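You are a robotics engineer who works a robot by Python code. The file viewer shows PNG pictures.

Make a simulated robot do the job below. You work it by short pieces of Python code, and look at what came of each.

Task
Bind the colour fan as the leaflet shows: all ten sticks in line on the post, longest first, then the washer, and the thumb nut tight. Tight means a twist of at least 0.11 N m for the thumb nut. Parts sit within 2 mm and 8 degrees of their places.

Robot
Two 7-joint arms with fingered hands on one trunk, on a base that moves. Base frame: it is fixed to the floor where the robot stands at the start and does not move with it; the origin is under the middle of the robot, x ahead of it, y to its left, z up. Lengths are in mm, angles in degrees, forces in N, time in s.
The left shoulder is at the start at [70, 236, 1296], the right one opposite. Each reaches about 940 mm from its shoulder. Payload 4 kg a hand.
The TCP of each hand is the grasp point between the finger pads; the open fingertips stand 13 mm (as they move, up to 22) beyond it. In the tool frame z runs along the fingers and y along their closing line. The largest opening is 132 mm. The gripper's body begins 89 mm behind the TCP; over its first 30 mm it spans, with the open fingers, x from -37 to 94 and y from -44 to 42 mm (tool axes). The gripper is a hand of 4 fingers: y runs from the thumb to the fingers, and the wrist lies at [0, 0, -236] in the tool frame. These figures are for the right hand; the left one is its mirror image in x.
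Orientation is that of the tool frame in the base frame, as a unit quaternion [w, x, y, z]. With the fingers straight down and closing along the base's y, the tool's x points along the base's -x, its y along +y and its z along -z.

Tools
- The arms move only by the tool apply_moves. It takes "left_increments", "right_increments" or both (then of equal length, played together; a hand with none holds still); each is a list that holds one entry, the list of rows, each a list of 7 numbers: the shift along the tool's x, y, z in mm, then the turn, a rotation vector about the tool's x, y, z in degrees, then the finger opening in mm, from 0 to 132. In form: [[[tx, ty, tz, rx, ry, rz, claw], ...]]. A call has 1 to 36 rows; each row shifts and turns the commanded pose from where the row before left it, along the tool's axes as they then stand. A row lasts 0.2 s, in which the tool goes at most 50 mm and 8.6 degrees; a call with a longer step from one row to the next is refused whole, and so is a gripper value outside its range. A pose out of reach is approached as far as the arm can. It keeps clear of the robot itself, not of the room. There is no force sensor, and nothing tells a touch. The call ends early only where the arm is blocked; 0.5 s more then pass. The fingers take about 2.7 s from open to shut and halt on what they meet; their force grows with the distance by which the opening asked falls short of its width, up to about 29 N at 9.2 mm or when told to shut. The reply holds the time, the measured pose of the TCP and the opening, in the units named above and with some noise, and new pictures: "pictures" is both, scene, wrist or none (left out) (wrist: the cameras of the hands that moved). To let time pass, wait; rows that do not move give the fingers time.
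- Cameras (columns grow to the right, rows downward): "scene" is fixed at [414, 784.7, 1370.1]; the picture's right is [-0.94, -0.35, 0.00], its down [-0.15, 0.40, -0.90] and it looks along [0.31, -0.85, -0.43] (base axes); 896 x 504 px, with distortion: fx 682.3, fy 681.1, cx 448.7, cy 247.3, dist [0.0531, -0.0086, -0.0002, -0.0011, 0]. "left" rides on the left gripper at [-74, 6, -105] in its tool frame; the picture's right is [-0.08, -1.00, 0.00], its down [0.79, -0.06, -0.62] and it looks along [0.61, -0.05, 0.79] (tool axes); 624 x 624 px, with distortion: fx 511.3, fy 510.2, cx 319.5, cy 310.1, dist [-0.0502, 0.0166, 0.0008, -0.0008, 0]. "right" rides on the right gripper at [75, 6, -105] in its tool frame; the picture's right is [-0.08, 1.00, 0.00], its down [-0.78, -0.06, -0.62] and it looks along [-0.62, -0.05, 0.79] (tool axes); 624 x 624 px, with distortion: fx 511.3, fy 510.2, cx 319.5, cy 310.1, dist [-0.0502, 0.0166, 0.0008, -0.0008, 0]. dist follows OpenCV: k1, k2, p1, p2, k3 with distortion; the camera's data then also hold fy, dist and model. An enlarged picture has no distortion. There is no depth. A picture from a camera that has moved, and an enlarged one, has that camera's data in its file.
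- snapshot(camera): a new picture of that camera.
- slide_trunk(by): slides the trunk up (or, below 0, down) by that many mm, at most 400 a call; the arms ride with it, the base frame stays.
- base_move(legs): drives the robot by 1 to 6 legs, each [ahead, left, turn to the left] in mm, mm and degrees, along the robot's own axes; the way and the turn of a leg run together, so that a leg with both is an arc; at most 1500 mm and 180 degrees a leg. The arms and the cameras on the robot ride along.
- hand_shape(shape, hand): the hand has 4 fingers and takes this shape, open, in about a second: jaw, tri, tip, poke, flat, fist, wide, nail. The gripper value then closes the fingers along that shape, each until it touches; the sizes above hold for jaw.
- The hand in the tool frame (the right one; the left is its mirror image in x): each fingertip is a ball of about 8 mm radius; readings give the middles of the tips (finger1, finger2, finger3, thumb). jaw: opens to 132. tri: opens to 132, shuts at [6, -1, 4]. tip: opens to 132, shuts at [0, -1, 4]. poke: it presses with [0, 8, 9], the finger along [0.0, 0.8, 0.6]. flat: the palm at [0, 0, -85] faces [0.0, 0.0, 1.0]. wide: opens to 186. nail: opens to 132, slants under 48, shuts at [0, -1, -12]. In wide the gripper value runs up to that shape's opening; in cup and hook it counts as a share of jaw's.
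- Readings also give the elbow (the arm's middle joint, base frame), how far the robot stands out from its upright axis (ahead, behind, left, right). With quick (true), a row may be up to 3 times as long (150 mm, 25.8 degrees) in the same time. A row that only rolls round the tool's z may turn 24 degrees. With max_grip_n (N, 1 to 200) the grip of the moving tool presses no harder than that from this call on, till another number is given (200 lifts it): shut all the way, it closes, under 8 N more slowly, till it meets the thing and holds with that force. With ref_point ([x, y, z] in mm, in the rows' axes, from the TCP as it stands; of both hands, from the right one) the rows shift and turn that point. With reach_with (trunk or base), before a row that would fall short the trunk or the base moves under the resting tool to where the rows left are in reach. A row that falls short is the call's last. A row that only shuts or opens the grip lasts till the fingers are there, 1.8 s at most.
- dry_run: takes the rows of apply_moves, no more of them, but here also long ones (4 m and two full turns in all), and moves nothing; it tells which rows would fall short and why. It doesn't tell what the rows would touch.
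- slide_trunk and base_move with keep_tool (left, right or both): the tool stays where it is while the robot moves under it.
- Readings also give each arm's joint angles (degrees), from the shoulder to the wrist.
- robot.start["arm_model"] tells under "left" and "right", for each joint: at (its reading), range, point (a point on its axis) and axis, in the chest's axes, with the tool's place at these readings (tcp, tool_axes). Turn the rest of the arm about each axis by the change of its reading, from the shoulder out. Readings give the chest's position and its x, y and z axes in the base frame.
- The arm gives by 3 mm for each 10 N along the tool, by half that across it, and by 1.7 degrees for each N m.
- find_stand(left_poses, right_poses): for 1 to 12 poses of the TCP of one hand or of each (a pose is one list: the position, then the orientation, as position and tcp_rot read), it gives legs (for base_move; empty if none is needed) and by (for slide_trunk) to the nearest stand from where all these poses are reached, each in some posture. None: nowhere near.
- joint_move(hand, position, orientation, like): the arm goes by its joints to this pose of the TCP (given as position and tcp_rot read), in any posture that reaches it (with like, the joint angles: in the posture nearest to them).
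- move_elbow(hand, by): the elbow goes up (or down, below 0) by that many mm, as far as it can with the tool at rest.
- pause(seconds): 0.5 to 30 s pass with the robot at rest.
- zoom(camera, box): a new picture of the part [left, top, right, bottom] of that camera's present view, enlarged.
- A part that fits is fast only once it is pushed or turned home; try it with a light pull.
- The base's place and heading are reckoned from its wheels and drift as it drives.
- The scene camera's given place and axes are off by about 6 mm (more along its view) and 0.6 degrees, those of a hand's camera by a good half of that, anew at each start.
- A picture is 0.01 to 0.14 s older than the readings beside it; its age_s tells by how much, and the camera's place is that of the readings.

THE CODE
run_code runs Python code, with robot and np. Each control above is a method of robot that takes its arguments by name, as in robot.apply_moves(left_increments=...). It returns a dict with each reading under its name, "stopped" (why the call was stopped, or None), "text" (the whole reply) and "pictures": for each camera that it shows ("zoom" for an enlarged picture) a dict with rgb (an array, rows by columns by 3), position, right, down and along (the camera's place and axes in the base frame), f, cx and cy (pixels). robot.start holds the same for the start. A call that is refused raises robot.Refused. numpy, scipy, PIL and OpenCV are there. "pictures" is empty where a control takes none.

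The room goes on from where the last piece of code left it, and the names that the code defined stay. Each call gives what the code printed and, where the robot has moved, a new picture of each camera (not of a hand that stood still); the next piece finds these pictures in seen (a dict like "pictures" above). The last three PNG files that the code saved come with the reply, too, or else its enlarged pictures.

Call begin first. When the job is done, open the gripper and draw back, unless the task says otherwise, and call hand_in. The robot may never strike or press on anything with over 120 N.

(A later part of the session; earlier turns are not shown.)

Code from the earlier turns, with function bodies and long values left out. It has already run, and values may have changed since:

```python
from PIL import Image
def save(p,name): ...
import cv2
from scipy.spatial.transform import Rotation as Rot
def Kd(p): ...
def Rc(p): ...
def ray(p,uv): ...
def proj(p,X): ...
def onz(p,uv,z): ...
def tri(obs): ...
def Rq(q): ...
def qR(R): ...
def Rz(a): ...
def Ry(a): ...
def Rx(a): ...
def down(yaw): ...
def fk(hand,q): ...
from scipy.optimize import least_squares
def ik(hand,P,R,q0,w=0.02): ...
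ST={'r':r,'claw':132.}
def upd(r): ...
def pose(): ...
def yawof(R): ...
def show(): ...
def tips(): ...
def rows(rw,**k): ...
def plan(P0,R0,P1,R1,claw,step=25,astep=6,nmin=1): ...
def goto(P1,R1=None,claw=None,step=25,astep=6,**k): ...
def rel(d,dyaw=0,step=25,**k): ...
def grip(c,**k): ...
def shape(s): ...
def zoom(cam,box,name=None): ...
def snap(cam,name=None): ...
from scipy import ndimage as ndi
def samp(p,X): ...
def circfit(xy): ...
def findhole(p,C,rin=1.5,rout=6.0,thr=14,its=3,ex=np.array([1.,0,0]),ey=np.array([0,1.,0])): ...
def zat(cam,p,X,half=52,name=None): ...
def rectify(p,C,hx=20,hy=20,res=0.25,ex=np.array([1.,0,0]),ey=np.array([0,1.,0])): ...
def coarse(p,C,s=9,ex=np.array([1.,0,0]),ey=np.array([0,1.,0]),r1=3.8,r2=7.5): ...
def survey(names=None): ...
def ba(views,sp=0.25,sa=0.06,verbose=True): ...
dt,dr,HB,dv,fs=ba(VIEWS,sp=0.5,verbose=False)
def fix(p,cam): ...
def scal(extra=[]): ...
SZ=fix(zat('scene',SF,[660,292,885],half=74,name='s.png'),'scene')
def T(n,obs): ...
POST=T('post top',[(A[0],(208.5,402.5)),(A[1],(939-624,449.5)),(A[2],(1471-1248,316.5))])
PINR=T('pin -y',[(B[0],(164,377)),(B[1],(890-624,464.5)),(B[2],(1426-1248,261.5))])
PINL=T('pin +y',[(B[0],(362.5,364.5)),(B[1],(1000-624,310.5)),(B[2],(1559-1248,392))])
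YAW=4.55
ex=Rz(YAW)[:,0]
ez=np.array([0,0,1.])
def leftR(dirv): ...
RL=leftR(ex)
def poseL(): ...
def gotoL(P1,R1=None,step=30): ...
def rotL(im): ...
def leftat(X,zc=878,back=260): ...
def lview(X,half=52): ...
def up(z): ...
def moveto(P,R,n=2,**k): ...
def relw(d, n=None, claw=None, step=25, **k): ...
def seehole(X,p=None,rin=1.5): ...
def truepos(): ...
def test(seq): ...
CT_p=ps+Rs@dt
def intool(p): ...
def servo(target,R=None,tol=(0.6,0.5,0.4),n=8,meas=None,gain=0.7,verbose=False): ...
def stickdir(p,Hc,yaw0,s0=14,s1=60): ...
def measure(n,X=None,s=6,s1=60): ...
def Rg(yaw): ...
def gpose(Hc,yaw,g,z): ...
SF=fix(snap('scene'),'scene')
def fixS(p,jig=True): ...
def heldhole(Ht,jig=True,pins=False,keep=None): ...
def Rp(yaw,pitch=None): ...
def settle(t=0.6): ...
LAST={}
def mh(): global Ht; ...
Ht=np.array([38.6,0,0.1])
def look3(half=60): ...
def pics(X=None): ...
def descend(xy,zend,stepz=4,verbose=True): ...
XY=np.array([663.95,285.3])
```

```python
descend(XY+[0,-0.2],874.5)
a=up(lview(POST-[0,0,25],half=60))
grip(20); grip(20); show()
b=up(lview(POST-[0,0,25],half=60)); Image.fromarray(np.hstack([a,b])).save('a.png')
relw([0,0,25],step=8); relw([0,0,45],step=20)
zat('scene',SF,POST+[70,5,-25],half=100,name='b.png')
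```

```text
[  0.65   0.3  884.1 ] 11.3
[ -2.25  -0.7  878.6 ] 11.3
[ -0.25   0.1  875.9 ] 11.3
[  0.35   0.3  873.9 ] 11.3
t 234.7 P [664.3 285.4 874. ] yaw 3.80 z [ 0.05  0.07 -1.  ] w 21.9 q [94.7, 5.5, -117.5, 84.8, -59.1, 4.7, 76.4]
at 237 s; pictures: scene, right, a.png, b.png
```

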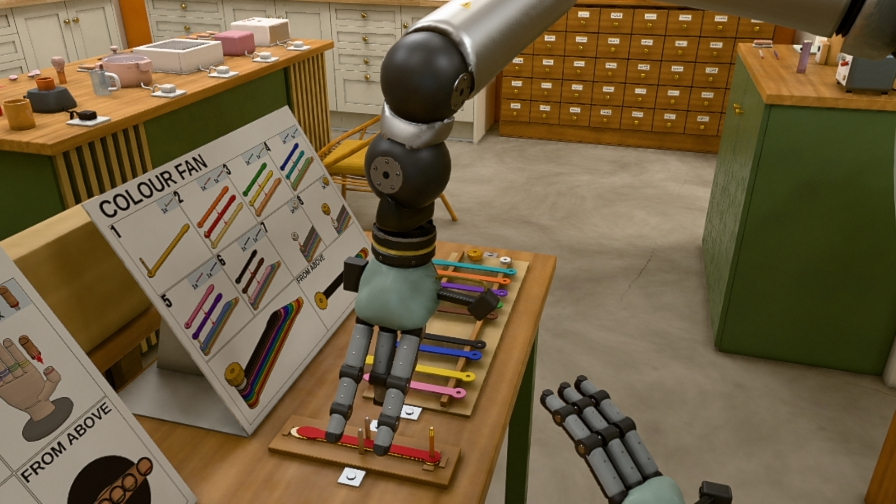

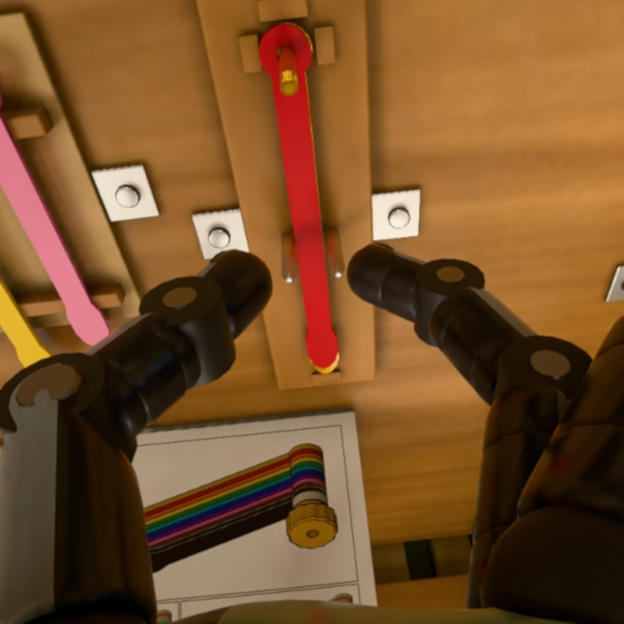

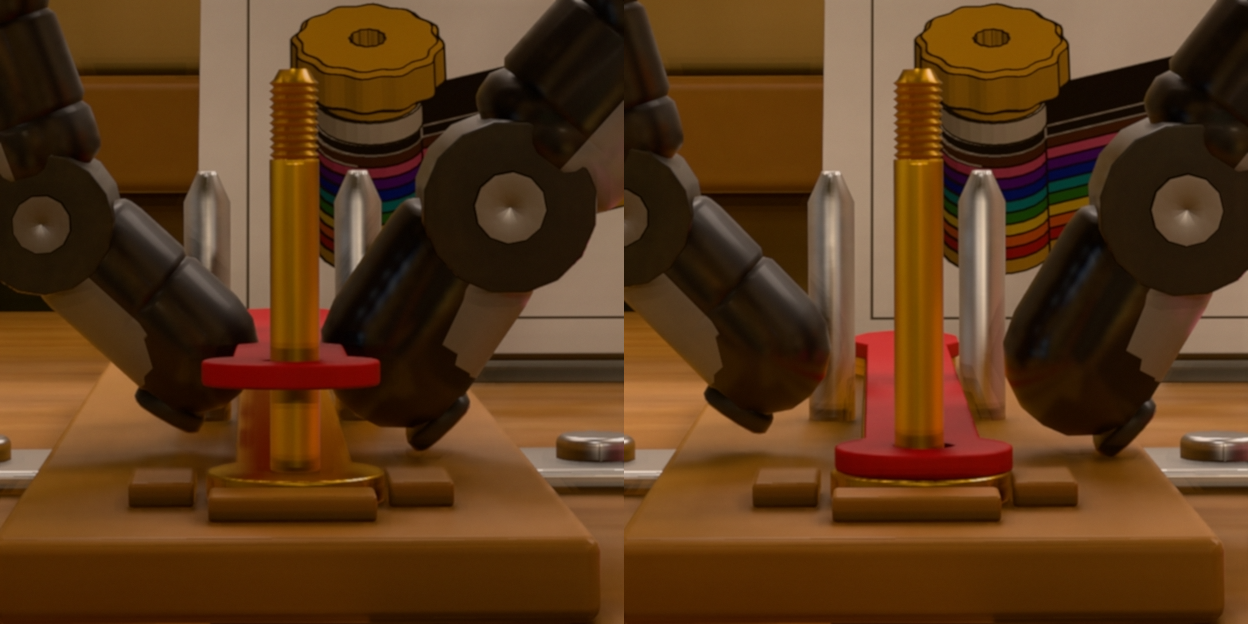

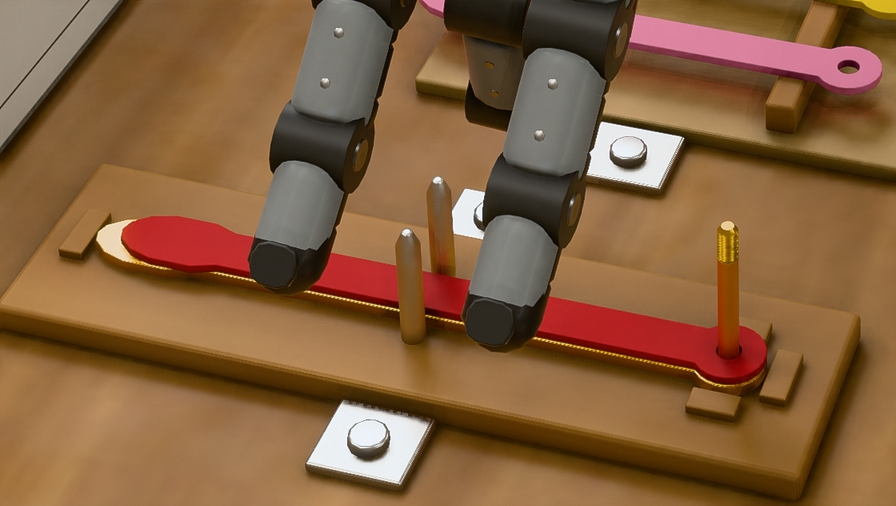

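```python
POST0=POST.copy()
SBOX=None
def postpatch(z,X,hw=3.0):
    a=np.array(z['right']); I,xs,ys=rectify(z,X+[0,0,-3.5],6.5+hw-3,hw+0.5,0.1,-ez,a); return I.astype(np.float32)
SZ_=fixS(dict(SZ)); TEMPL=postpatch(SZ_,POST0)
def findpost(show_=False):
    z=fixS(zat('scene',SF,POST0,half=74)); I=postpatch(z,POST0,hw=6.0)
    m=cv2.matchTemplate(I,TEMPL,cv2.TM_CCOEFF_NORMED); _,mx,_,loc=cv2.minMaxLoc(m)
    du=(loc[0]-(m.shape[1]-1)/2)*0.1; dv=(loc[1]-(m.shape[0]-1)/2)*0.1
    X=onz(z,proj(z,POST0+np.array(z['right'])*du-ez*dv),POST0[2]); LAST['postz']=z
    return X,mx
print(findpost(),POST0)
def rack(ns):
    out={}
    for n in ns:
        z=fix(zat('scene',SF,HC[n],half=74),'scene'); C,sc=coarse(z,HC[n],s=9); f=findhole(z,C)
        if f is not None and sc>3: HC[n]=f[0]
        print(n,round(sc,1),HC[n]-HB[n])
HC={n:HB[n].copy() for n in HB}
ZH=945
def over(n,g,yaw=YAW):
    P=pose()[0]
    if P[2]<ZH-8: relw([0,0,ZH-P[2]],step=15)
    Pg=gpose(HC[n],yaw,g,ZH); goto(Pg,Rg(yaw),claw=20,step=35); goto(Pg*[1,1,0]+[0,0,893],Rg(yaw),step=15); settle()
    f,d=measure(n,HC[n],s=8,s1=g+12); print(n,f[0],round(f[1],2),d); HC[n]=f[0]; return f[0],d[0]
def straddle(n,Hc,yaw,g,dy=0.):
    zc=HB[n][2]-HB['red'][2]+871.0
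    Pg=gpose(Hc,yaw,g,zc)+Rz(yaw)[:,1]*(dy-0.4)
    goto(Pg+[0,0,17],Rg(yaw),step=8); m=lambda:(settle(0.5),pose()[0])[1]
    e=servo(Pg+[0,0,17],tol=(1.5,0.7,1.2),meas=m,n=5)
    relw([0,0,-15],step=4); e=servo(Pg+[0,0,1.7],tol=(1.5,0.7,0.7),meas=m,n=6); print('straddle err',e)
    relw([0,0,-3.4+e[2]],n=3); settle(0.5); show()
    return Pg
G=40
rack(['orange','yellow','green','teal','blue','purple','pink','brown','black'])
Hc,yaw=over('orange',G); Pg=straddle('orange',Hc,yaw,G)
```

```text
(array([625.57, 281.84, 902.23]), 0.960001528263092) [625.26 282.35 902.23]
orange 36.7 [-0.   -0.07  0.  ]
yellow 35.8 [ 0.01 -0.02  0.  ]
green 0.8 [0. 0. 0.]
teal 30.9 [-0.02 -0.04  0.  ]
blue 31.9 [ 0.86 -9.03  0.  ]
purple 26.2 [-0.01  0.04  0.  ]
pink 40.6 [ 0.05 -0.24  0.  ]
brown 1.3 [0. 0. 0.]
black 6.1 [-0.07  0.51  0.  ]
orange [ 658.68 -114.2   867.29] 2.94 (np.float64(4.450423468968543), np.float64(0.006791287943947969), np.float64(11.650000000000166), 36)
straddle err [ 2.28 -0.49 -0.26]
t 254.0 P [ 698.  -113.6  871.5] yaw 4.46 z [ 0.    0.05 -1.  ] w 18.3 q [98.6, 48.1, -125.9, 81.7, -59.6, 12.2, 30.2]
at 254 s; pictures: scene, right, 540_zoom.png, 545_zoom.png, 546_zoom.png
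```

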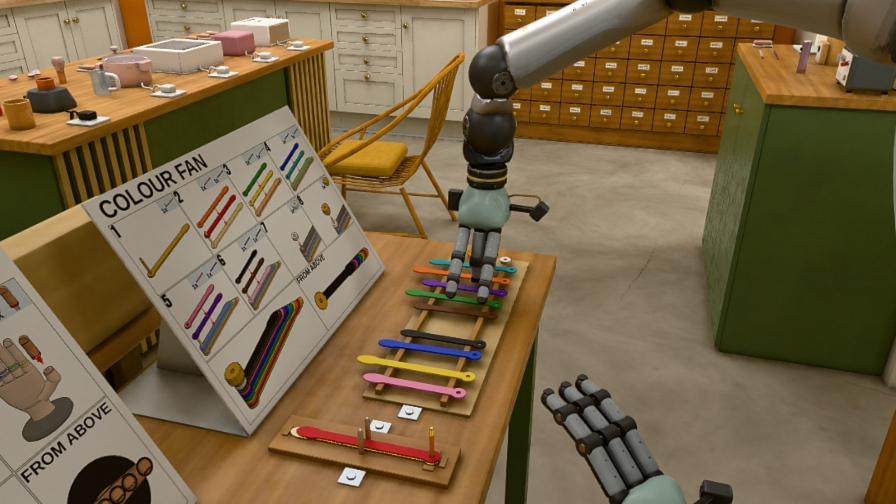

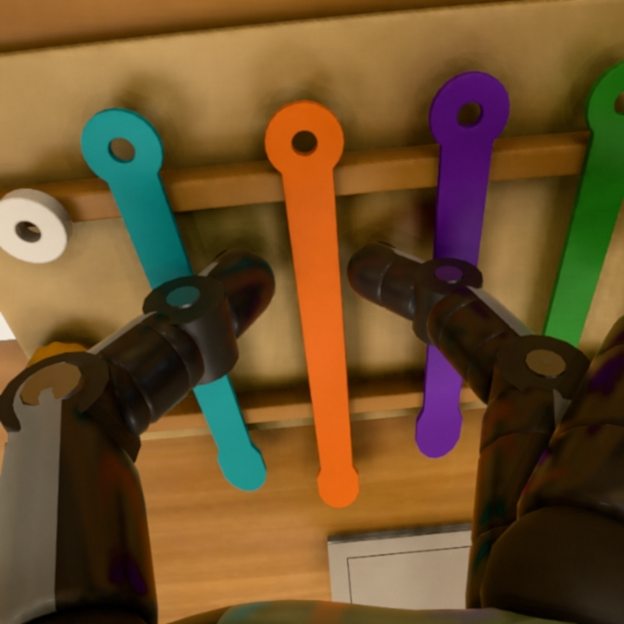

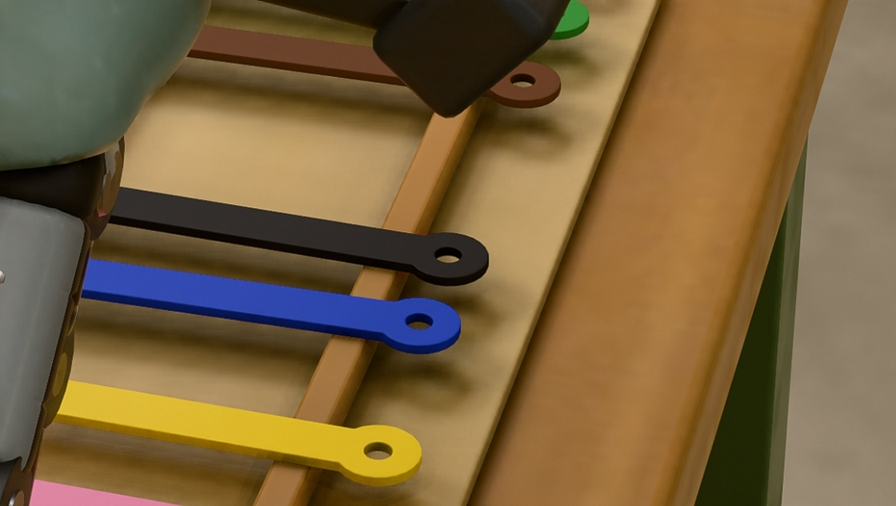

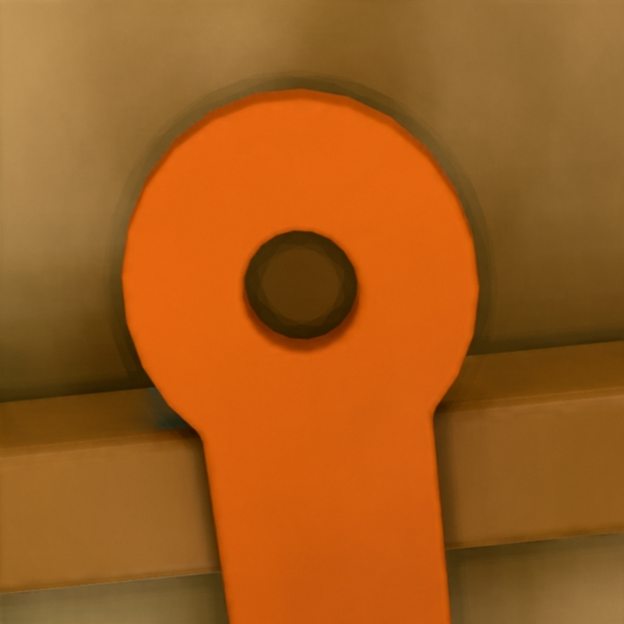

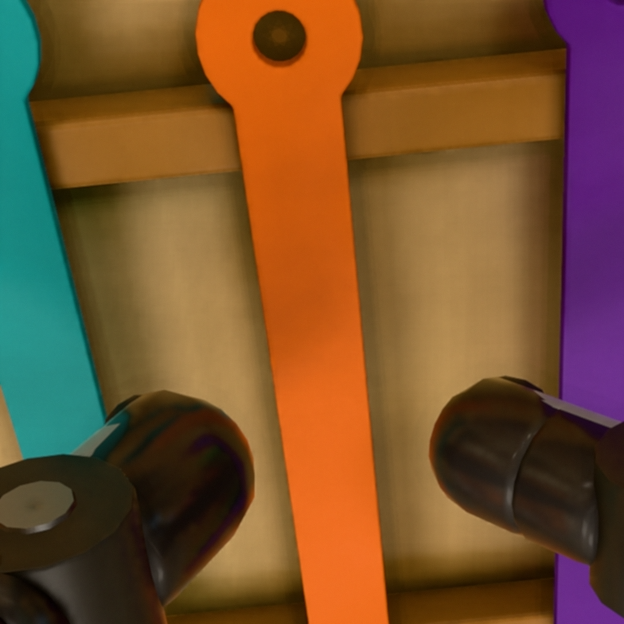

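```python
def stick_in_hand(n,Hc):
    # lateral offset of the stick at the pinch, and hole in tool frame, for a stick lying on the rack
    p=fix(snap('right'),'right'); z=fix(zat('right',p,Hc,half=60),'right'); C,sc=coarse(z,Hc,s=5); f=findhole(z,C)
    P,R=pose(); Pn=z['position']-R@CT_p
    return f[0],Pn,R.T@(f[0]-Pn)
rack(['teal'])
relw([0,1.6,3],n=2); settle()
for i in range(6):
    Hm,Pn,ht=stick_in_hand('orange',Hc); print(Pn,ht)
    e=np.array([0,ht[1]+0.7,872.3-Pn[2]])
    if abs(e[1])<0.6 and abs(e[2])<0.7: break
    relw(0.7*e,n=2); settle()
relw([0,0,-3.0+e[2]],n=4); settle(); show(); print(stick_in_hand('orange',Hc)); rack(['teal'])
save(snap('right'),'a.png')
```

```text
teal 12.8 [ 0.63 -6.44  0.  ]
[ 698.04 -110.94  874.35] [37.29 -0.29  7.03]
[ 697.84 -111.24  871.15] [37.76  0.2   3.86]
[ 697.73 -109.14  871.04] [38.06 -1.04  3.68]
[ 696.85 -111.44  872.25] [37.93 -0.51  4.92]
t 260.7 P [ 698.4 -109.   870.4] yaw 4.81 z [-0.01  0.06 -1.  ] w 19.5 q [98.5, 47.9, -125.7, 81.6, -59.7, 12.6, 29.8]
(array([ 659.94, -114.96,  867.29]), array([ 697.34, -111.8 ,  870.83]), array([37.54, -0.22,  3.51]))
teal 14.0 [ 0.7  -6.47  0.  ]
at 261 s; pictures: scene, a.png
```

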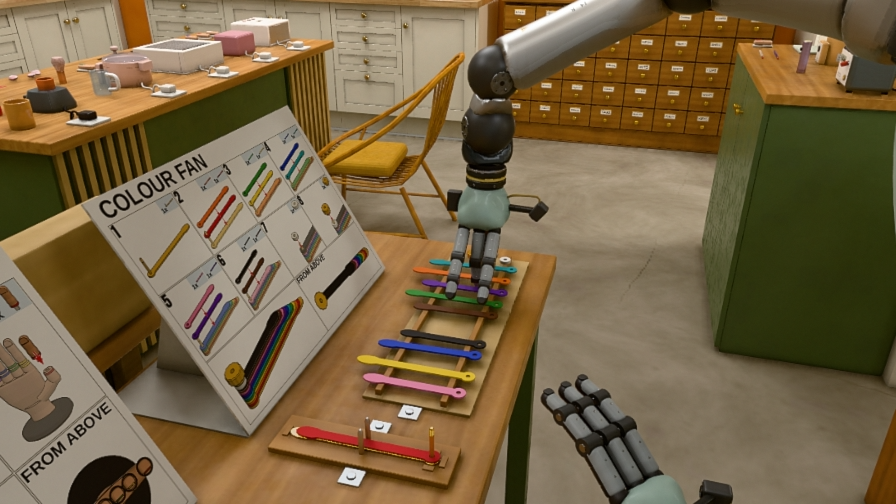

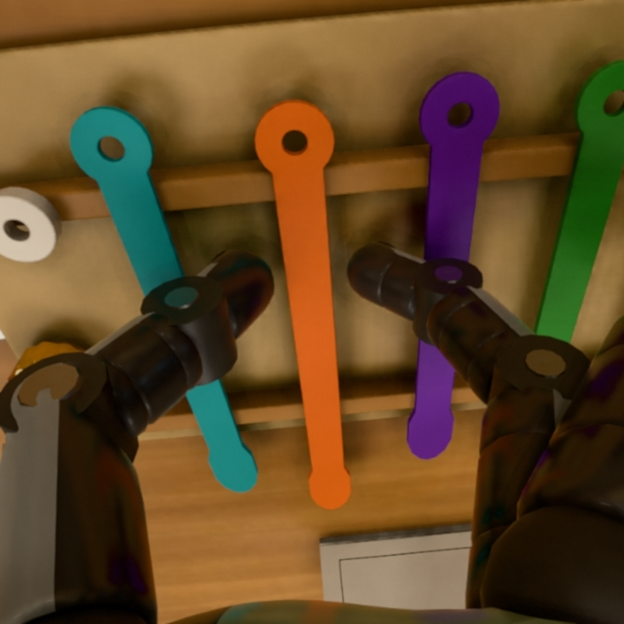

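```python
for i in range(10):
    rows([[0,0,0,0,0,0,ST['claw']]]); print(ST['r']['time_s'],pose()[0],ST['r']['chest position'],ST['r']['right_joint angles'])
print(stick_in_hand('orange',Hc))
```

```text
261.0 [ 698.4 -108.9  870.3] [133.1, 266.4, 1290.6] [98.5, 47.9, -125.7, 81.6, -59.7, 12.6, 29.8]
261.3 [ 698.3 -108.8  870.6] [133.0, 266.5, 1290.6] [98.5, 47.9, -125.7, 81.6, -59.7, 12.6, 29.8]
261.6 [ 698.4 -108.9  870.6] [133.0, 266.5, 1290.6] [98.5, 47.8, -125.7, 81.6, -59.7, 12.6, 29.8]
261.9 [ 698.4 -108.8  870.7] [133.0, 266.5, 1290.6] [98.5, 47.8, -125.7, 81.6, -59.7, 12.6, 29.8]
262.2 [ 698.3 -108.6  870.8] [132.9, 266.6, 1290.6] [98.5, 47.8, -125.7, 81.6, -59.7, 12.6, 29.8]
262.5 [ 698.3 -108.6  870.8] [132.9, 266.6, 1290.6] [98.5, 47.8, -125.7, 81.6, -59.7, 12.6, 29.9]
262.8 [ 698.3 -108.6  870.8] [132.9, 266.6, 1290.6] [98.5, 47.8, -125.7, 81.6, -59.7, 12.6, 29.9]
263.1 [ 698.3 -108.6  870.8] [132.9, 266.6, 1290.6] [98.5, 47.8, -125.7, 81.6, -59.7, 12.6, 29.9]
263.4 [ 698.3 -108.6  870.8] [132.9, 266.6, 1290.6] [98.5, 47.8, -125.7, 81.6, -59.7, 12.6, 29.9]
263.7 [ 698.3 -108.6  870.8] [132.9, 266.6, 1290.6] [98.5, 47.8, -125.7, 81.6, -59.7, 12.6, 29.9]
(array([ 660.01, -114.92,  867.29]), array([ 697.33, -111.15,  871.33]), array([37.51, -0.79,  3.98]))
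at 264 s; pictures: scene, 603_zoom.png
```

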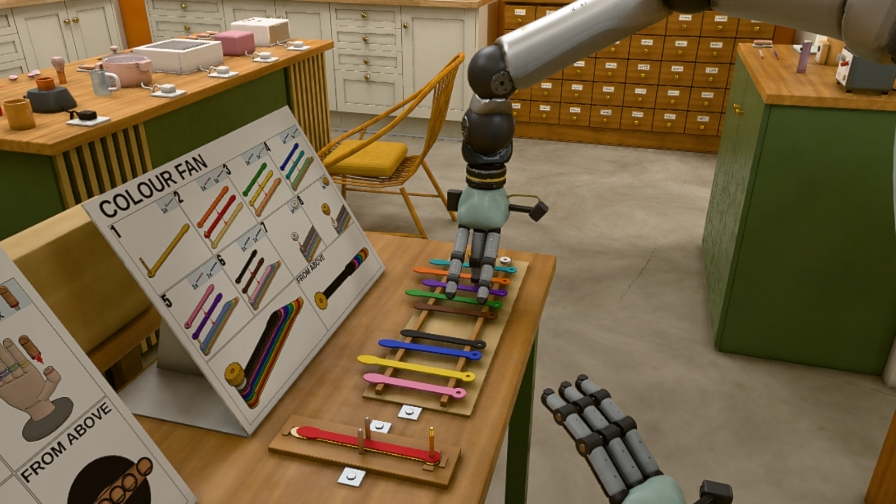

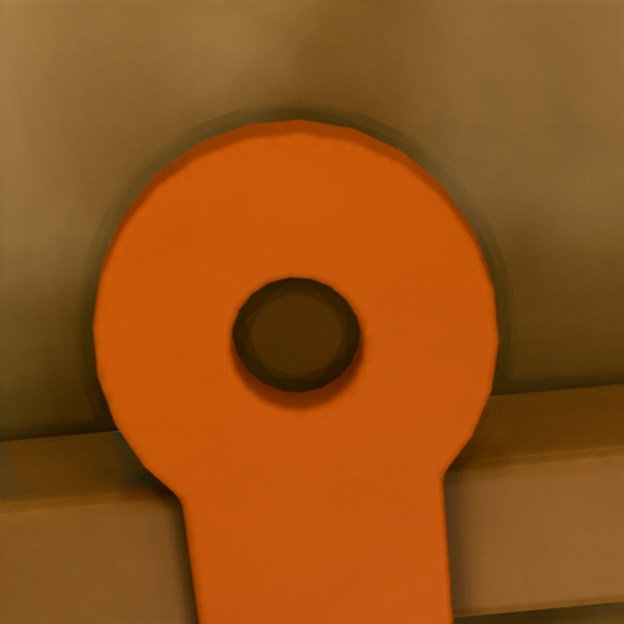

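```python
def headfit(z,C,ang0=100,ang1=260,yaw=YAW):
    th=np.radians(np.linspace(ang0-35,ang1+35,80)+yaw); rr=np.arange(6.5,11.5,0.02)
    D=np.cos(th)[:,None]*np.array([1.,0,0])+np.sin(th)[:,None]*np.array([0,1.,0])
    I=ndi.gaussian_filter1d(samp(z,C+D[:,None,:]*rr[None,:,None]),2,axis=1)
    ref=np.median(I[:,:20].reshape(-1,3),0); d=np.linalg.norm(I-ref,axis=2); g=np.gradient(d,axis=1); pts=[]
    for i in range(len(th)):
        k=np.nonzero(d[i]>14)[0]
        if len(k)==0 or k[0]<3: continue
        k=k[0]; a=max(k-6,0); k=a+np.argmax(g[i,a:k+6]); pts.append([rr[k]*np.cos(th[i]),rr[k]*np.sin(th[i])])
    return circfit(np.array(pts))
p=fix(snap('right'),'right'); z=fix(zat('right',p,Hc,half=60),'right'); f=findhole(z,coarse(z,Hc,s=4)[0]); print(f,headfit(z,f[0]),z['position'])
grip(8); grip(8); print(ST['r']['right_gripper_width'],tips().tolist())
relw([0,0,8],step=2); relw([0,0,22],step=5); settle(); show()
Ht=np.array([37.6,-0.5,1.0]); res=heldhole(Ht,jig=False,keep=LAST); print(res)
save(LAST['p'],'a.png'); zat('scene',SF,pose()[0]+[30,20,-10],half=100,name='b.png')
```

```text
(array([ 660.01, -114.92,  867.29]), np.float64(2.9602918864003422), np.float64(0.0012672754217299964)) (array([-0.07, -0.03]), np.float64(8.884096106013029), np.float64(0.018301117600312722)) [ 619.52 -116.24  982.28]
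10.5 [[23.0, 81.1, 1.3], [-0.3, 9.4, 4.8], [-23.5, 86.2, -0.3], [-0.3, -15.0, 2.7]]
t 268.7 P [ 697.3 -109.9  898.5] yaw 4.93 z [-0.01  0.06 -1.  ] w 10.1 q [101.7, 49.1, -124.7, 83.5, -63.1, 13.4, 29.8]
(array([ 660.02, -115.42,  899.07]), np.float64(0.8560488588485364), array([37.61, -2.25, -0.74]), (np.float64(2.97), np.float64(3.1)))
at 269 s; pictures: scene, right, a.png, b.png
```

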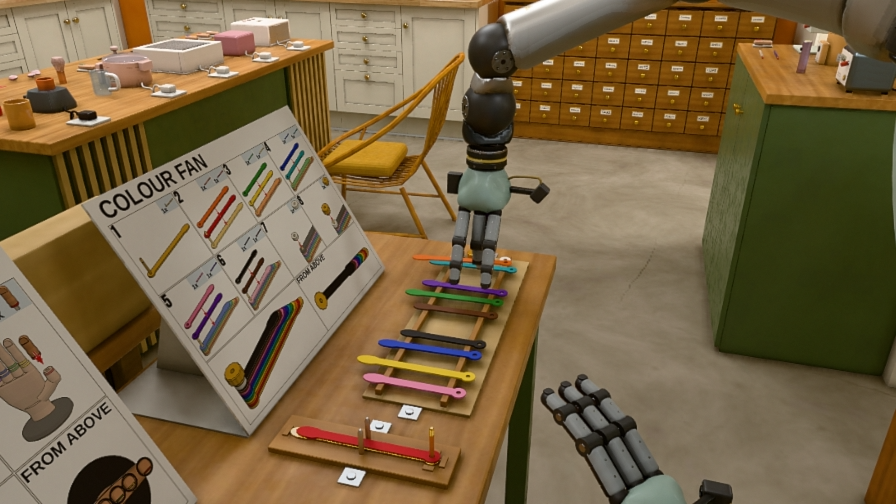

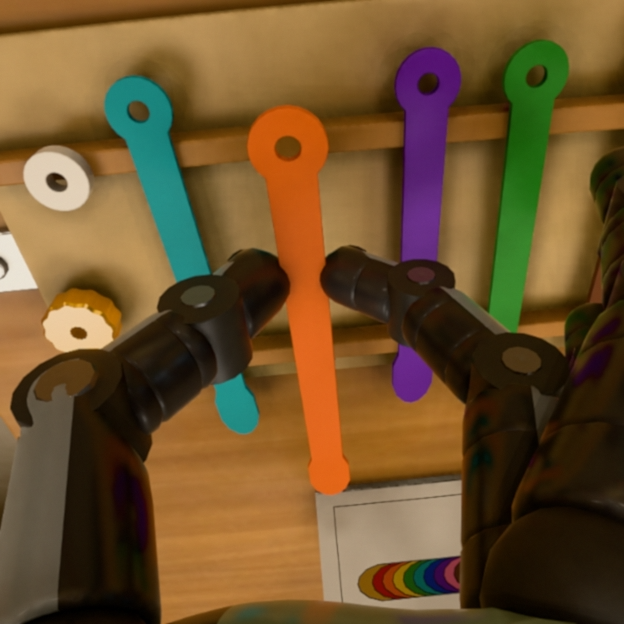

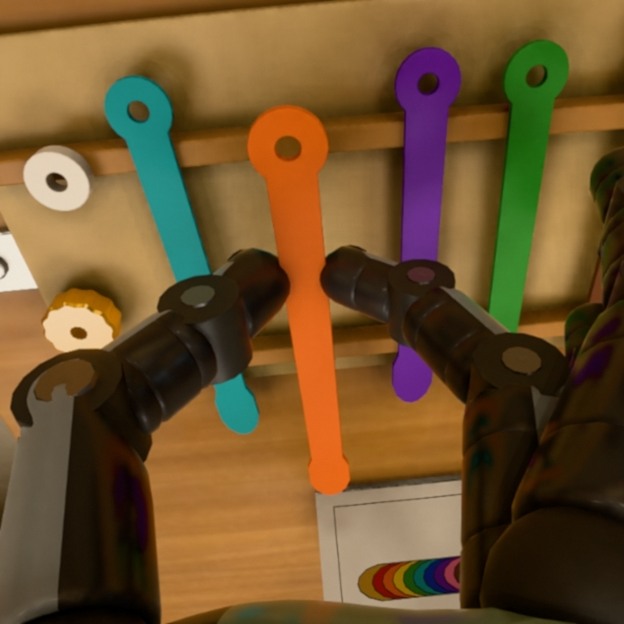

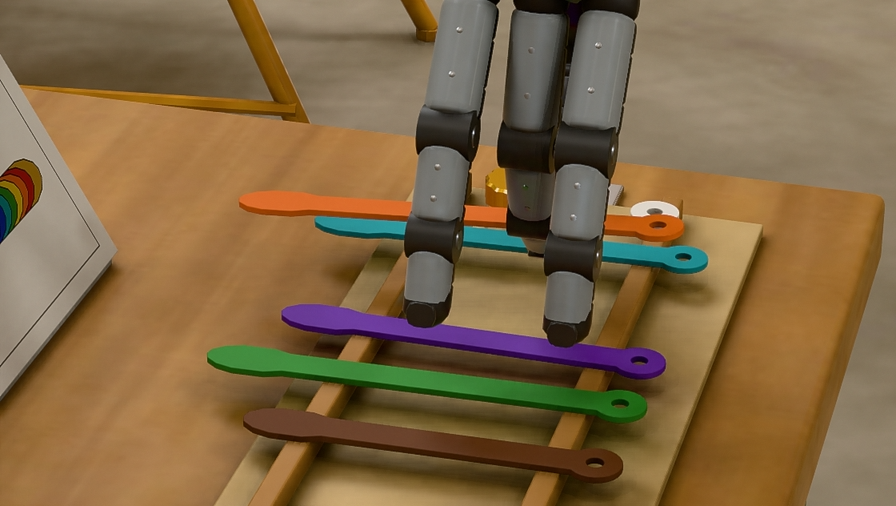

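```python
ORDER=['red','orange','yellow','green','teal','blue','purple','pink','brown','black']
LEN={n:157.2-5*i for i,n in enumerate(ORDER)}
def tipdir(n,Xw,d0=None):
    P,R=pose(); d0=-R[:,0] if d0 is None else d0; d=d0.copy()
    p=fix(snap('right'),'right'); z=fix(zat('right',p,Xw+d*(LEN[n]-12),half=52),'right'); LAST['tz']=z
    im=cv2.GaussianBlur(z['rgb'].astype(np.float32),(0,0),1.2)
    u0=proj(z,Xw+d*(LEN[n]-42)); u1=proj(z,Xw+d*LEN[n]); a=(u1-u0)/np.linalg.norm(u1-u0)
    u0=np.clip(u0,8,615); x,y=int(u0[0]),int(u0[1]); ref=np.median(im[y-4:y+5,x-4:x+5].reshape(-1,3),0)
    m=(np.linalg.norm(im-ref,axis=2)<max(14,0.11*np.linalg.norm(ref))).astype(np.uint8); m=cv2.morphologyEx(m,cv2.MORPH_OPEN,np.ones((7,7),np.uint8))
    lab=cv2.connectedComponents(m)[1]; ys,xs=np.nonzero(lab==lab[y,x]); q=np.c_[xs,ys]; s=q@a; sm=s.max()
    b=np.array([-a[1],a[0]]); t=(q[s>sm-45]@b).mean(); uv=a*sm+b*t; LAST['tuv']=uv
    o,v=ray(z,uv); w=o-Xw; B=w@v; k=-B+np.sqrt(B*B-(w@w-LEN[n]**2)); d=(o+k*v-Xw)/LEN[n]
    return np.degrees(np.arctan2(d[1],d[0])),np.degrees(np.arcsin(d[2]))
def turn(Rw,ref=None,**k):
    # relative rotation Rw (base axes) about a tool point
    P,R=pose(); rv=np.degrees(Rot.from_matrix(R.T@Rw@R).as_rotvec()); n=int(max(1,np.ceil(np.linalg.norm(rv)/3)))
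    if ref is not None: k['ref_point']=[float(x) for x in ref]
    return rows([[0,0,0]+list(rv/n)+[ST['claw']]]*n,**k)
def level(n,X,yawt=YAW,pt=0.3):
    yw,pi=tipdir(n,X); print('stick yaw %.2f pitch %.2f'%(yw,pi))
    if abs(yw-yawt)>8 or abs(pi)>12: raise RuntimeError('odd direction')
    if abs(yw-yawt)>0.35 or abs(pi-pt)>0.8: turn(Rz(yawt)@Ry(pi-pt)@Rz(-yw),ref=Ht)
def mh():
    global Ht
    settle(0.5); res=heldhole(Ht,keep=LAST); LAST['res']=res; LAST['X']=res[0]
    P,R=pose(); Ht=R.T@(res[0]-LAST['z']['position'])+CT_p
    return res[0]
print(tipdir('orange',res[0]))
Ht=np.array([37.6,-1.2,-0.3])
POST=findpost()[0]; print(POST)
relw([0,0,45],step=12); R1=Rp(YAW,-3); goto(POST+[0,0,42]-R1@Ht,R1,step=25); goto(POST+[0,0,18]-R1@Ht,R1,step=8)
X=mh(); print(X-POST,Ht); level('orange',X); X=mh(); print(X-POST,tipdir('orange',X))
im=LAST['tz']['rgb'].copy(); cv2.circle(im,tuple(int(a) for a in LAST['tuv']),4,(0,0,255),-1); Image.fromarray(im).save('a.png')
for d in [(0,0.5,0),(0,0.5,0),(0,-1,0),(0.5,0,0),(-1,0,0),(0.5,0,0),(0,0,-3),(0,0,-3),(0,0,6)]:
    P0=pose()[0]; relw(d,n=2); X1=mh(); print(d,'true',X1-X,'read',pose()[0]-P0,round(LAST['res'][1],2)); X=X1
```

```text
(np.float64(5.402881864480117), np.float64(-3.6209224641671116))
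[625.57 281.84 902.23]
[ 0.35 -0.25 19.05] [37.14 -1.69 -0.97]
stick yaw 4.75 pitch -2.79
[ 0.66 -0.62 19.04] (np.float64(4.801871823737635), np.float64(0.05675066706463554))
(0, 0.5, 0) true [0.01 0.02 0.01] read [0. 0. 0.] 0.71
(0, 0.5, 0) true [ 0.05 -0.01 -0.  ] read [0. 0. 0.] 0.66
(0, -1, 0) true [ 1.09 -1.62 -0.5 ] read [ 0.2  0.7 -0.8] 0.07
(0.5, 0, 0) true [-0.08  0.12  0.05] read [-0.1  0.   0. ] 0.05
(-1, 0, 0) true [-1.96  1.79  1.61] read [ 0.5 -0.2  1.5] 0.93
(0.5, 0, 0) true [-0.09 -0.01  0.  ] read [0. 0. 0.] 0.98
(0, 0, -3) true [ 0.7  -2.87 -5.18] read [-3.5  0.4 -4.3] 0.35
(0, 0, -3) true [ 0.16  0.59 -3.39] read [ 2.8 -1.1 -3.9] 0.96
(0, 0, 6) true [ 0.73 -1.32  6.58] read [0.  1.  6.8] 0.93
at 287 s; pictures: scene, right, a.png
```

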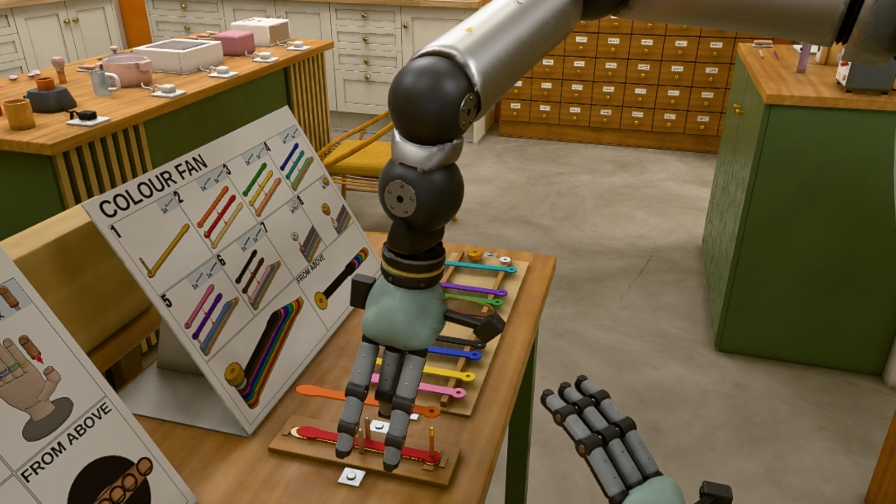

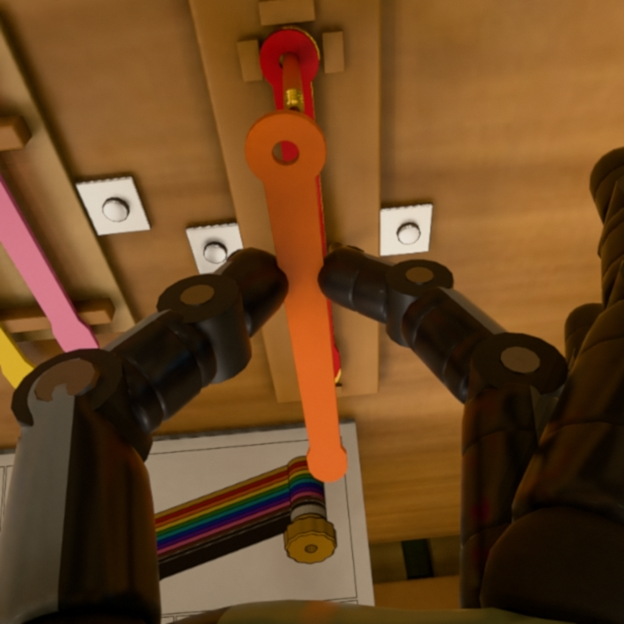

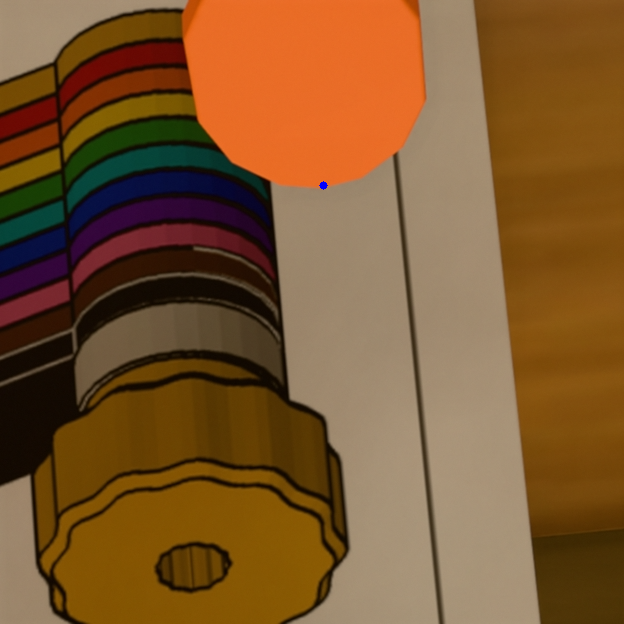

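```python
def findpins(p):
    M=(PINL+PINR)/2; z=fix(zat('right',p,M,half=52),'right'); LAST['pz']=z
    im=cv2.GaussianBlur(z['rgb'].astype(np.float32),(0,0),1.5); b=im[...,2]
    sc=np.linalg.norm(proj(z,PINL)-proj(z,PINR))/19.46
    k=cv2.GaussianBlur(b,(0,0),0.5*sc)-cv2.GaussianBlur(b,(0,0),1.3*sc)
    uL=proj(z,PINL);uR=proj(z,PINR); best=None; r=int(3*sc)
    g=np.arange(-r,r+1,2); GX,GY=np.meshgrid(g,g)
    v=np.minimum(ndi.map_coordinates(k,[uL[1]+GY,uL[0]+GX],order=1),ndi.map_coordinates(k,[uR[1]+GY,uR[0]+GX],order=1))
    i=np.unravel_index(np.argmax(v),v.shape); sh=np.array([GX[i],GY[i]]); out=[]
    if v[i]<12: return None
    for u in (uL+sh,uR+sh):
        yy,xx=np.mgrid[:624,:624]; w=np.hypot(xx-u[0],yy-u[1])<1.4*sc; m=w&(b>0.78*b[w].max()); out.append(np.array([xx[m].mean(),yy[m].mean()]))
    return z,out
def mh(usepins=True):
    global Ht
    settle(0.5); res=heldhole(Ht,keep=LAST); z,s=LAST['z'],LAST['s']; X=res[0]
    r1=ray(z,proj(z,LAST['f'][0])); r2=ray(s,proj(s,LAST['f2'][0])); fp=findpins(LAST['p']) if usepins else None
    dc=np.zeros(3); LAST['pins']=fp is not None
    if fp is not None:
        pr=[(ray(fp[0],u),Q) for u,Q in zip(fp[1],(PINL,PINR))]
        def perp(w,v): return w-v*(w@v)
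        def f(x):
            return np.r_[perp(x[:3]-r1[0]-x[3:],r1[1])/0.05,perp(x[:3]-r2[0],r2[1])/0.1,x[3:]/0.9,np.concatenate([perp(Q-o-x[3:],v)/0.2 for (o,v),Q in pr])]
        sol=least_squares(f,np.r_[X,0,0,0]); X=sol.x[:3]; dc=sol.x[3:]; LAST['chi']=np.linalg.norm(sol.fun)
    P,R=pose(); Ht=R.T@(X-z['position']-dc)+CT_p; LAST['X']=X; LAST['dc']=dc
    return X
X=mh(); relw(POST+[0,0,9]-X,step=5); X=mh(); print(X-POST,LAST['pins'],LAST['dc'],Ht)
for d in [(0,0.5,0),(0,0.5,0),(0,-1,0),(0,-1,0),(0,1,0),(1,0,0),(-1,0,0),(-1,0,0),(1,0,0),(0,0,-3),(0,0,3),(0,0,-3),(0,0,3)]:
    relw(d,n=2); X1=mh(); print(d,'true',X1-X,LAST['pins'],LAST['dc'],round(LAST.get('chi',0),1),Ht); X=X1
save(LAST['pz'],'a.png')
```

```text
[-0.26  2.12 10.95] True [-0.31  0.08 -0.52] [37.39 -2.01 -2.67]
(0, 0.5, 0) true [ 0.12 -0.07  0.04] True [-0.19  0.11 -0.58] 0.8 [37.39 -2.02 -2.67]
(0, 0.5, 0) true [ 0.13  0.16 -1.09] True [ 0.22 -0.49  0.06] 0.8 [37.47 -1.9  -1.82]
(0, -1, 0) true [-0.36 -0.31  0.47] True [ 0.26 -0.48  0.09] 0.8 [37.46 -1.91 -1.87]
(0, -1, 0) true [ 0.01 -1.1   0.09] True [ 1.59 -0.1   1.01] 2.2 [37.45 -2.09 -2.26]
(0, 1, 0) true [-0.07  0.06  0.03] True [ 1.52 -0.15  1.02] 2.1 [37.45 -2.08 -2.27]
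(1, 0, 0) true [0.93 0.73 0.13] True [ 0.26  0.32 -1.08] 1.5 [37.29 -2.04 -1.97]
(-1, 0, 0) true [-0.74 -0.03  0.2 ] True [0.55 1.48 0.82] 2.1 [37.5  -2.11 -2.31]
(-1, 0, 0) true [-1.33  0.05 -0.21] True [ 1.06 -0.2   0.46] 1.4 [37.53 -2.22 -1.65]
(1, 0, 0) true [ 0.44 -0.63  0.25] True [ 0.43 -0.29 -0.2 ] 0.9 [37.51 -2.03 -1.96]
(0, 0, -3) true [ 0.03  1.77 -2.94] True [0.68 0.49 0.5 ] 1.3 [37.54 -1.18 -2.99]
(0, 0, 3) true [ 0.72 -0.27  4.37] True [ 0.59 -0.38 -0.44] 1.3 [36.93 -1.15 -3.93]
(0, 0, -3) true [ 0.01 -0.36 -1.32] True [0.37 0.48 0.8 ] 1.4 [36.68 -1.05 -5.96]
(0, 0, 3) true [ 1.05 -0.35  4.93] True [ 0.19  0.92 -0.25] 1.4 [36.07 -1.37 -7.81]
at 305 s; pictures: scene, right, a.png
```

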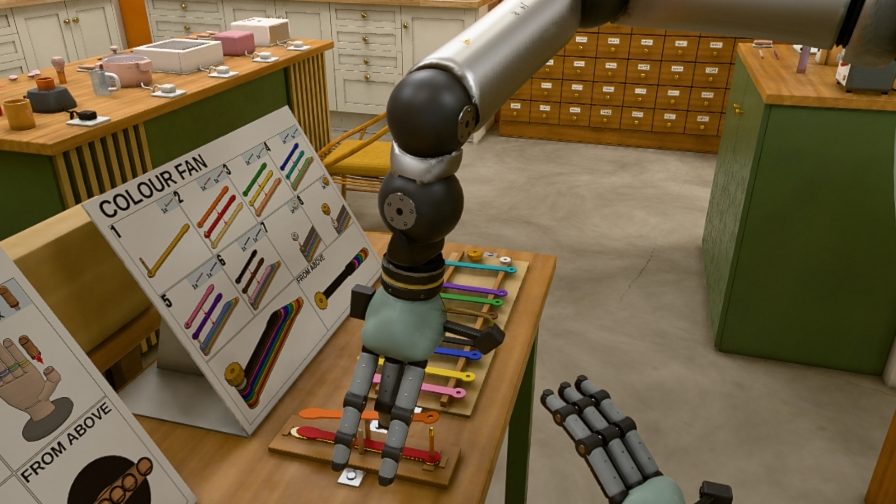

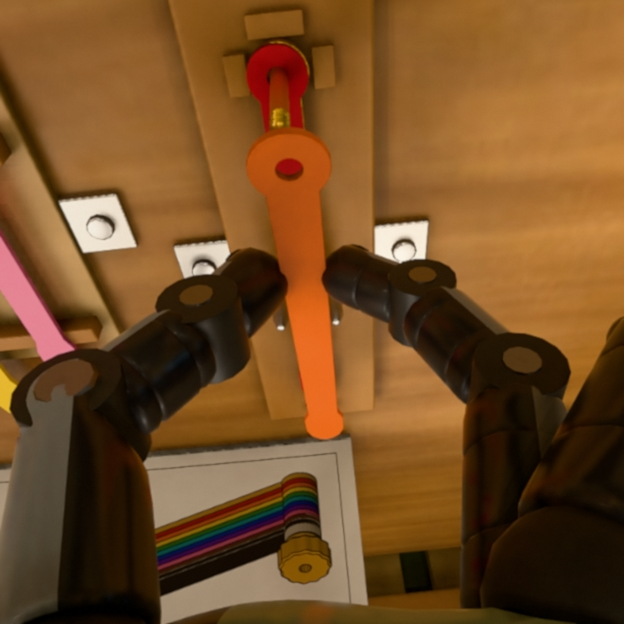

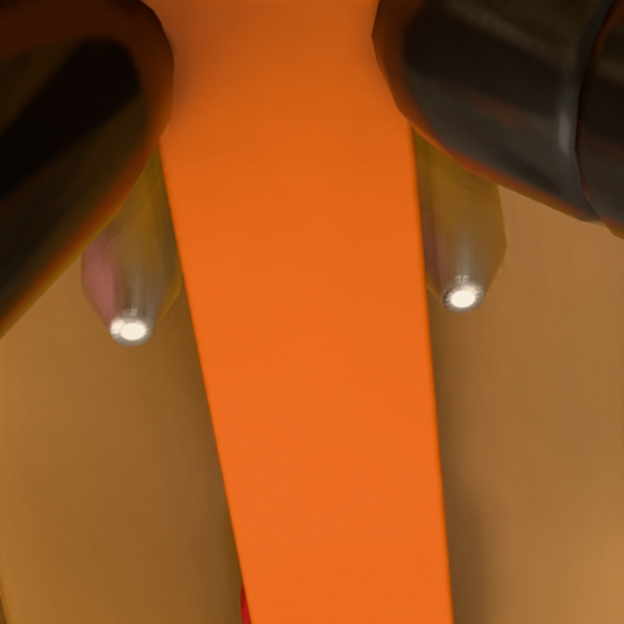

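```python
print(ST['r']['right_gripper_width'],tips().tolist()); show(); print(X-POST)
d0=Rz(YAW)@Ry(9)@np.array([1.,0,0]); print(tipdir('orange',X,d0))
Image.fromarray(up(lview(POST+[0,0,0],half=60))).save('a.png'); zat('scene',SF,POST+[60,5,-10],half=100,name='b.png')
```

```text
9.6 [[22.9, 91.1, -3.6], [0.2, 10.7, 4.7], [-23.1, 91.0, -2.5], [0.5, -16.7, 3.1]]
t 304.8 P [662.3 287.8 914.5] yaw 4.30 z [ 0.1   0.07 -0.99] w 9.6 q [95.3, 8.1, -110.2, 89.6, -65.9, 0.0, 77.1]
[ 0.66  1.76 15.9 ]
(np.float64(4.407403171417286), np.float64(-10.442860575930485))
at 305 s; pictures: a.png, b.png
```

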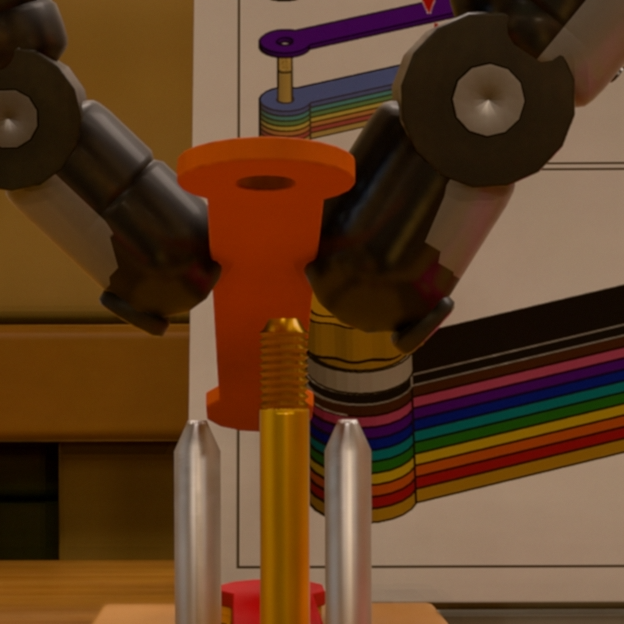

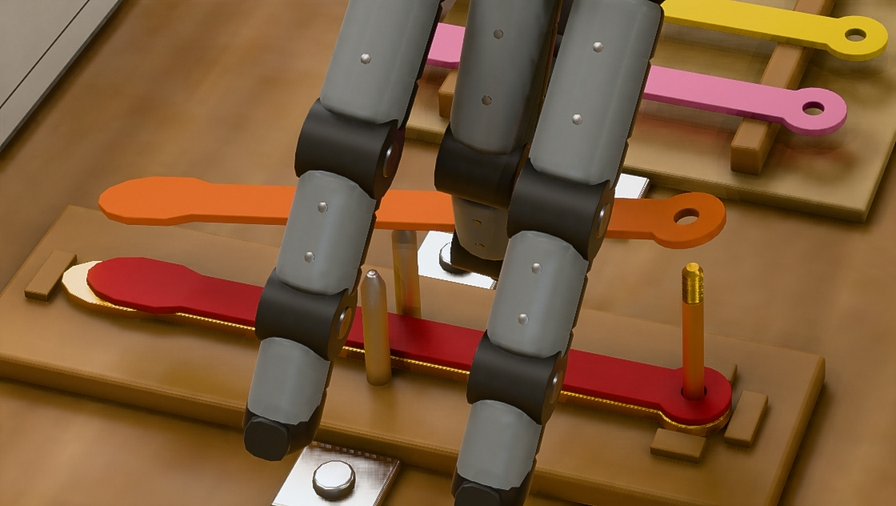

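```python
grip(4.5); grip(4.5); print(ST['r']['right_gripper_width'],tips().tolist())
P0,R0_=poseL(); gotoL(P0-ex*20,RL)
X=mh(); yw,pi=tipdir('orange',X,d0); print(X-POST,Ht,yw,pi)
turn(Rz(YAW)@Ry(-9.5)@Rz(-YAW),ref=Ht); X=mh(); yw,pi=tipdir('orange',X,ex); print(X-POST,Ht,yw,pi,LAST['pins']); show(); print(tips().tolist())
Image.fromarray(up(lview(POST+[0,0,0],half=60))).save('a.png')
```

```text
9.1 [[23.1, 77.9, 3.2], [1.3, 9.1, 4.3], [-23.3, 79.4, 2.3], [0.4, -14.9, 3.8]]
[ 0.08  2.23 17.19] [35.96 -1.12 -8.2 ] 4.42311032711323 -11.052127767526699
[ 0.37  1.69 16.51] [35.76 -1.22 -8.01] 4.638350429672001 -1.5087021195943227 False
t 308.7 P [661.9 288.7 920.4] yaw 4.41 z [ 0.26  0.08 -0.96] w 9.1 q [96.6, 9.7, -111.2, 98.4, -64.1, -11.5, 83.0]
[[23.1, 77.9, 3.2], [1.3, 9.1, 4.3], [-23.4, 77.9, 3.2], [0.4, -14.9, 3.8]]
at 309 s; pictures: scene, right, left, a.png
```

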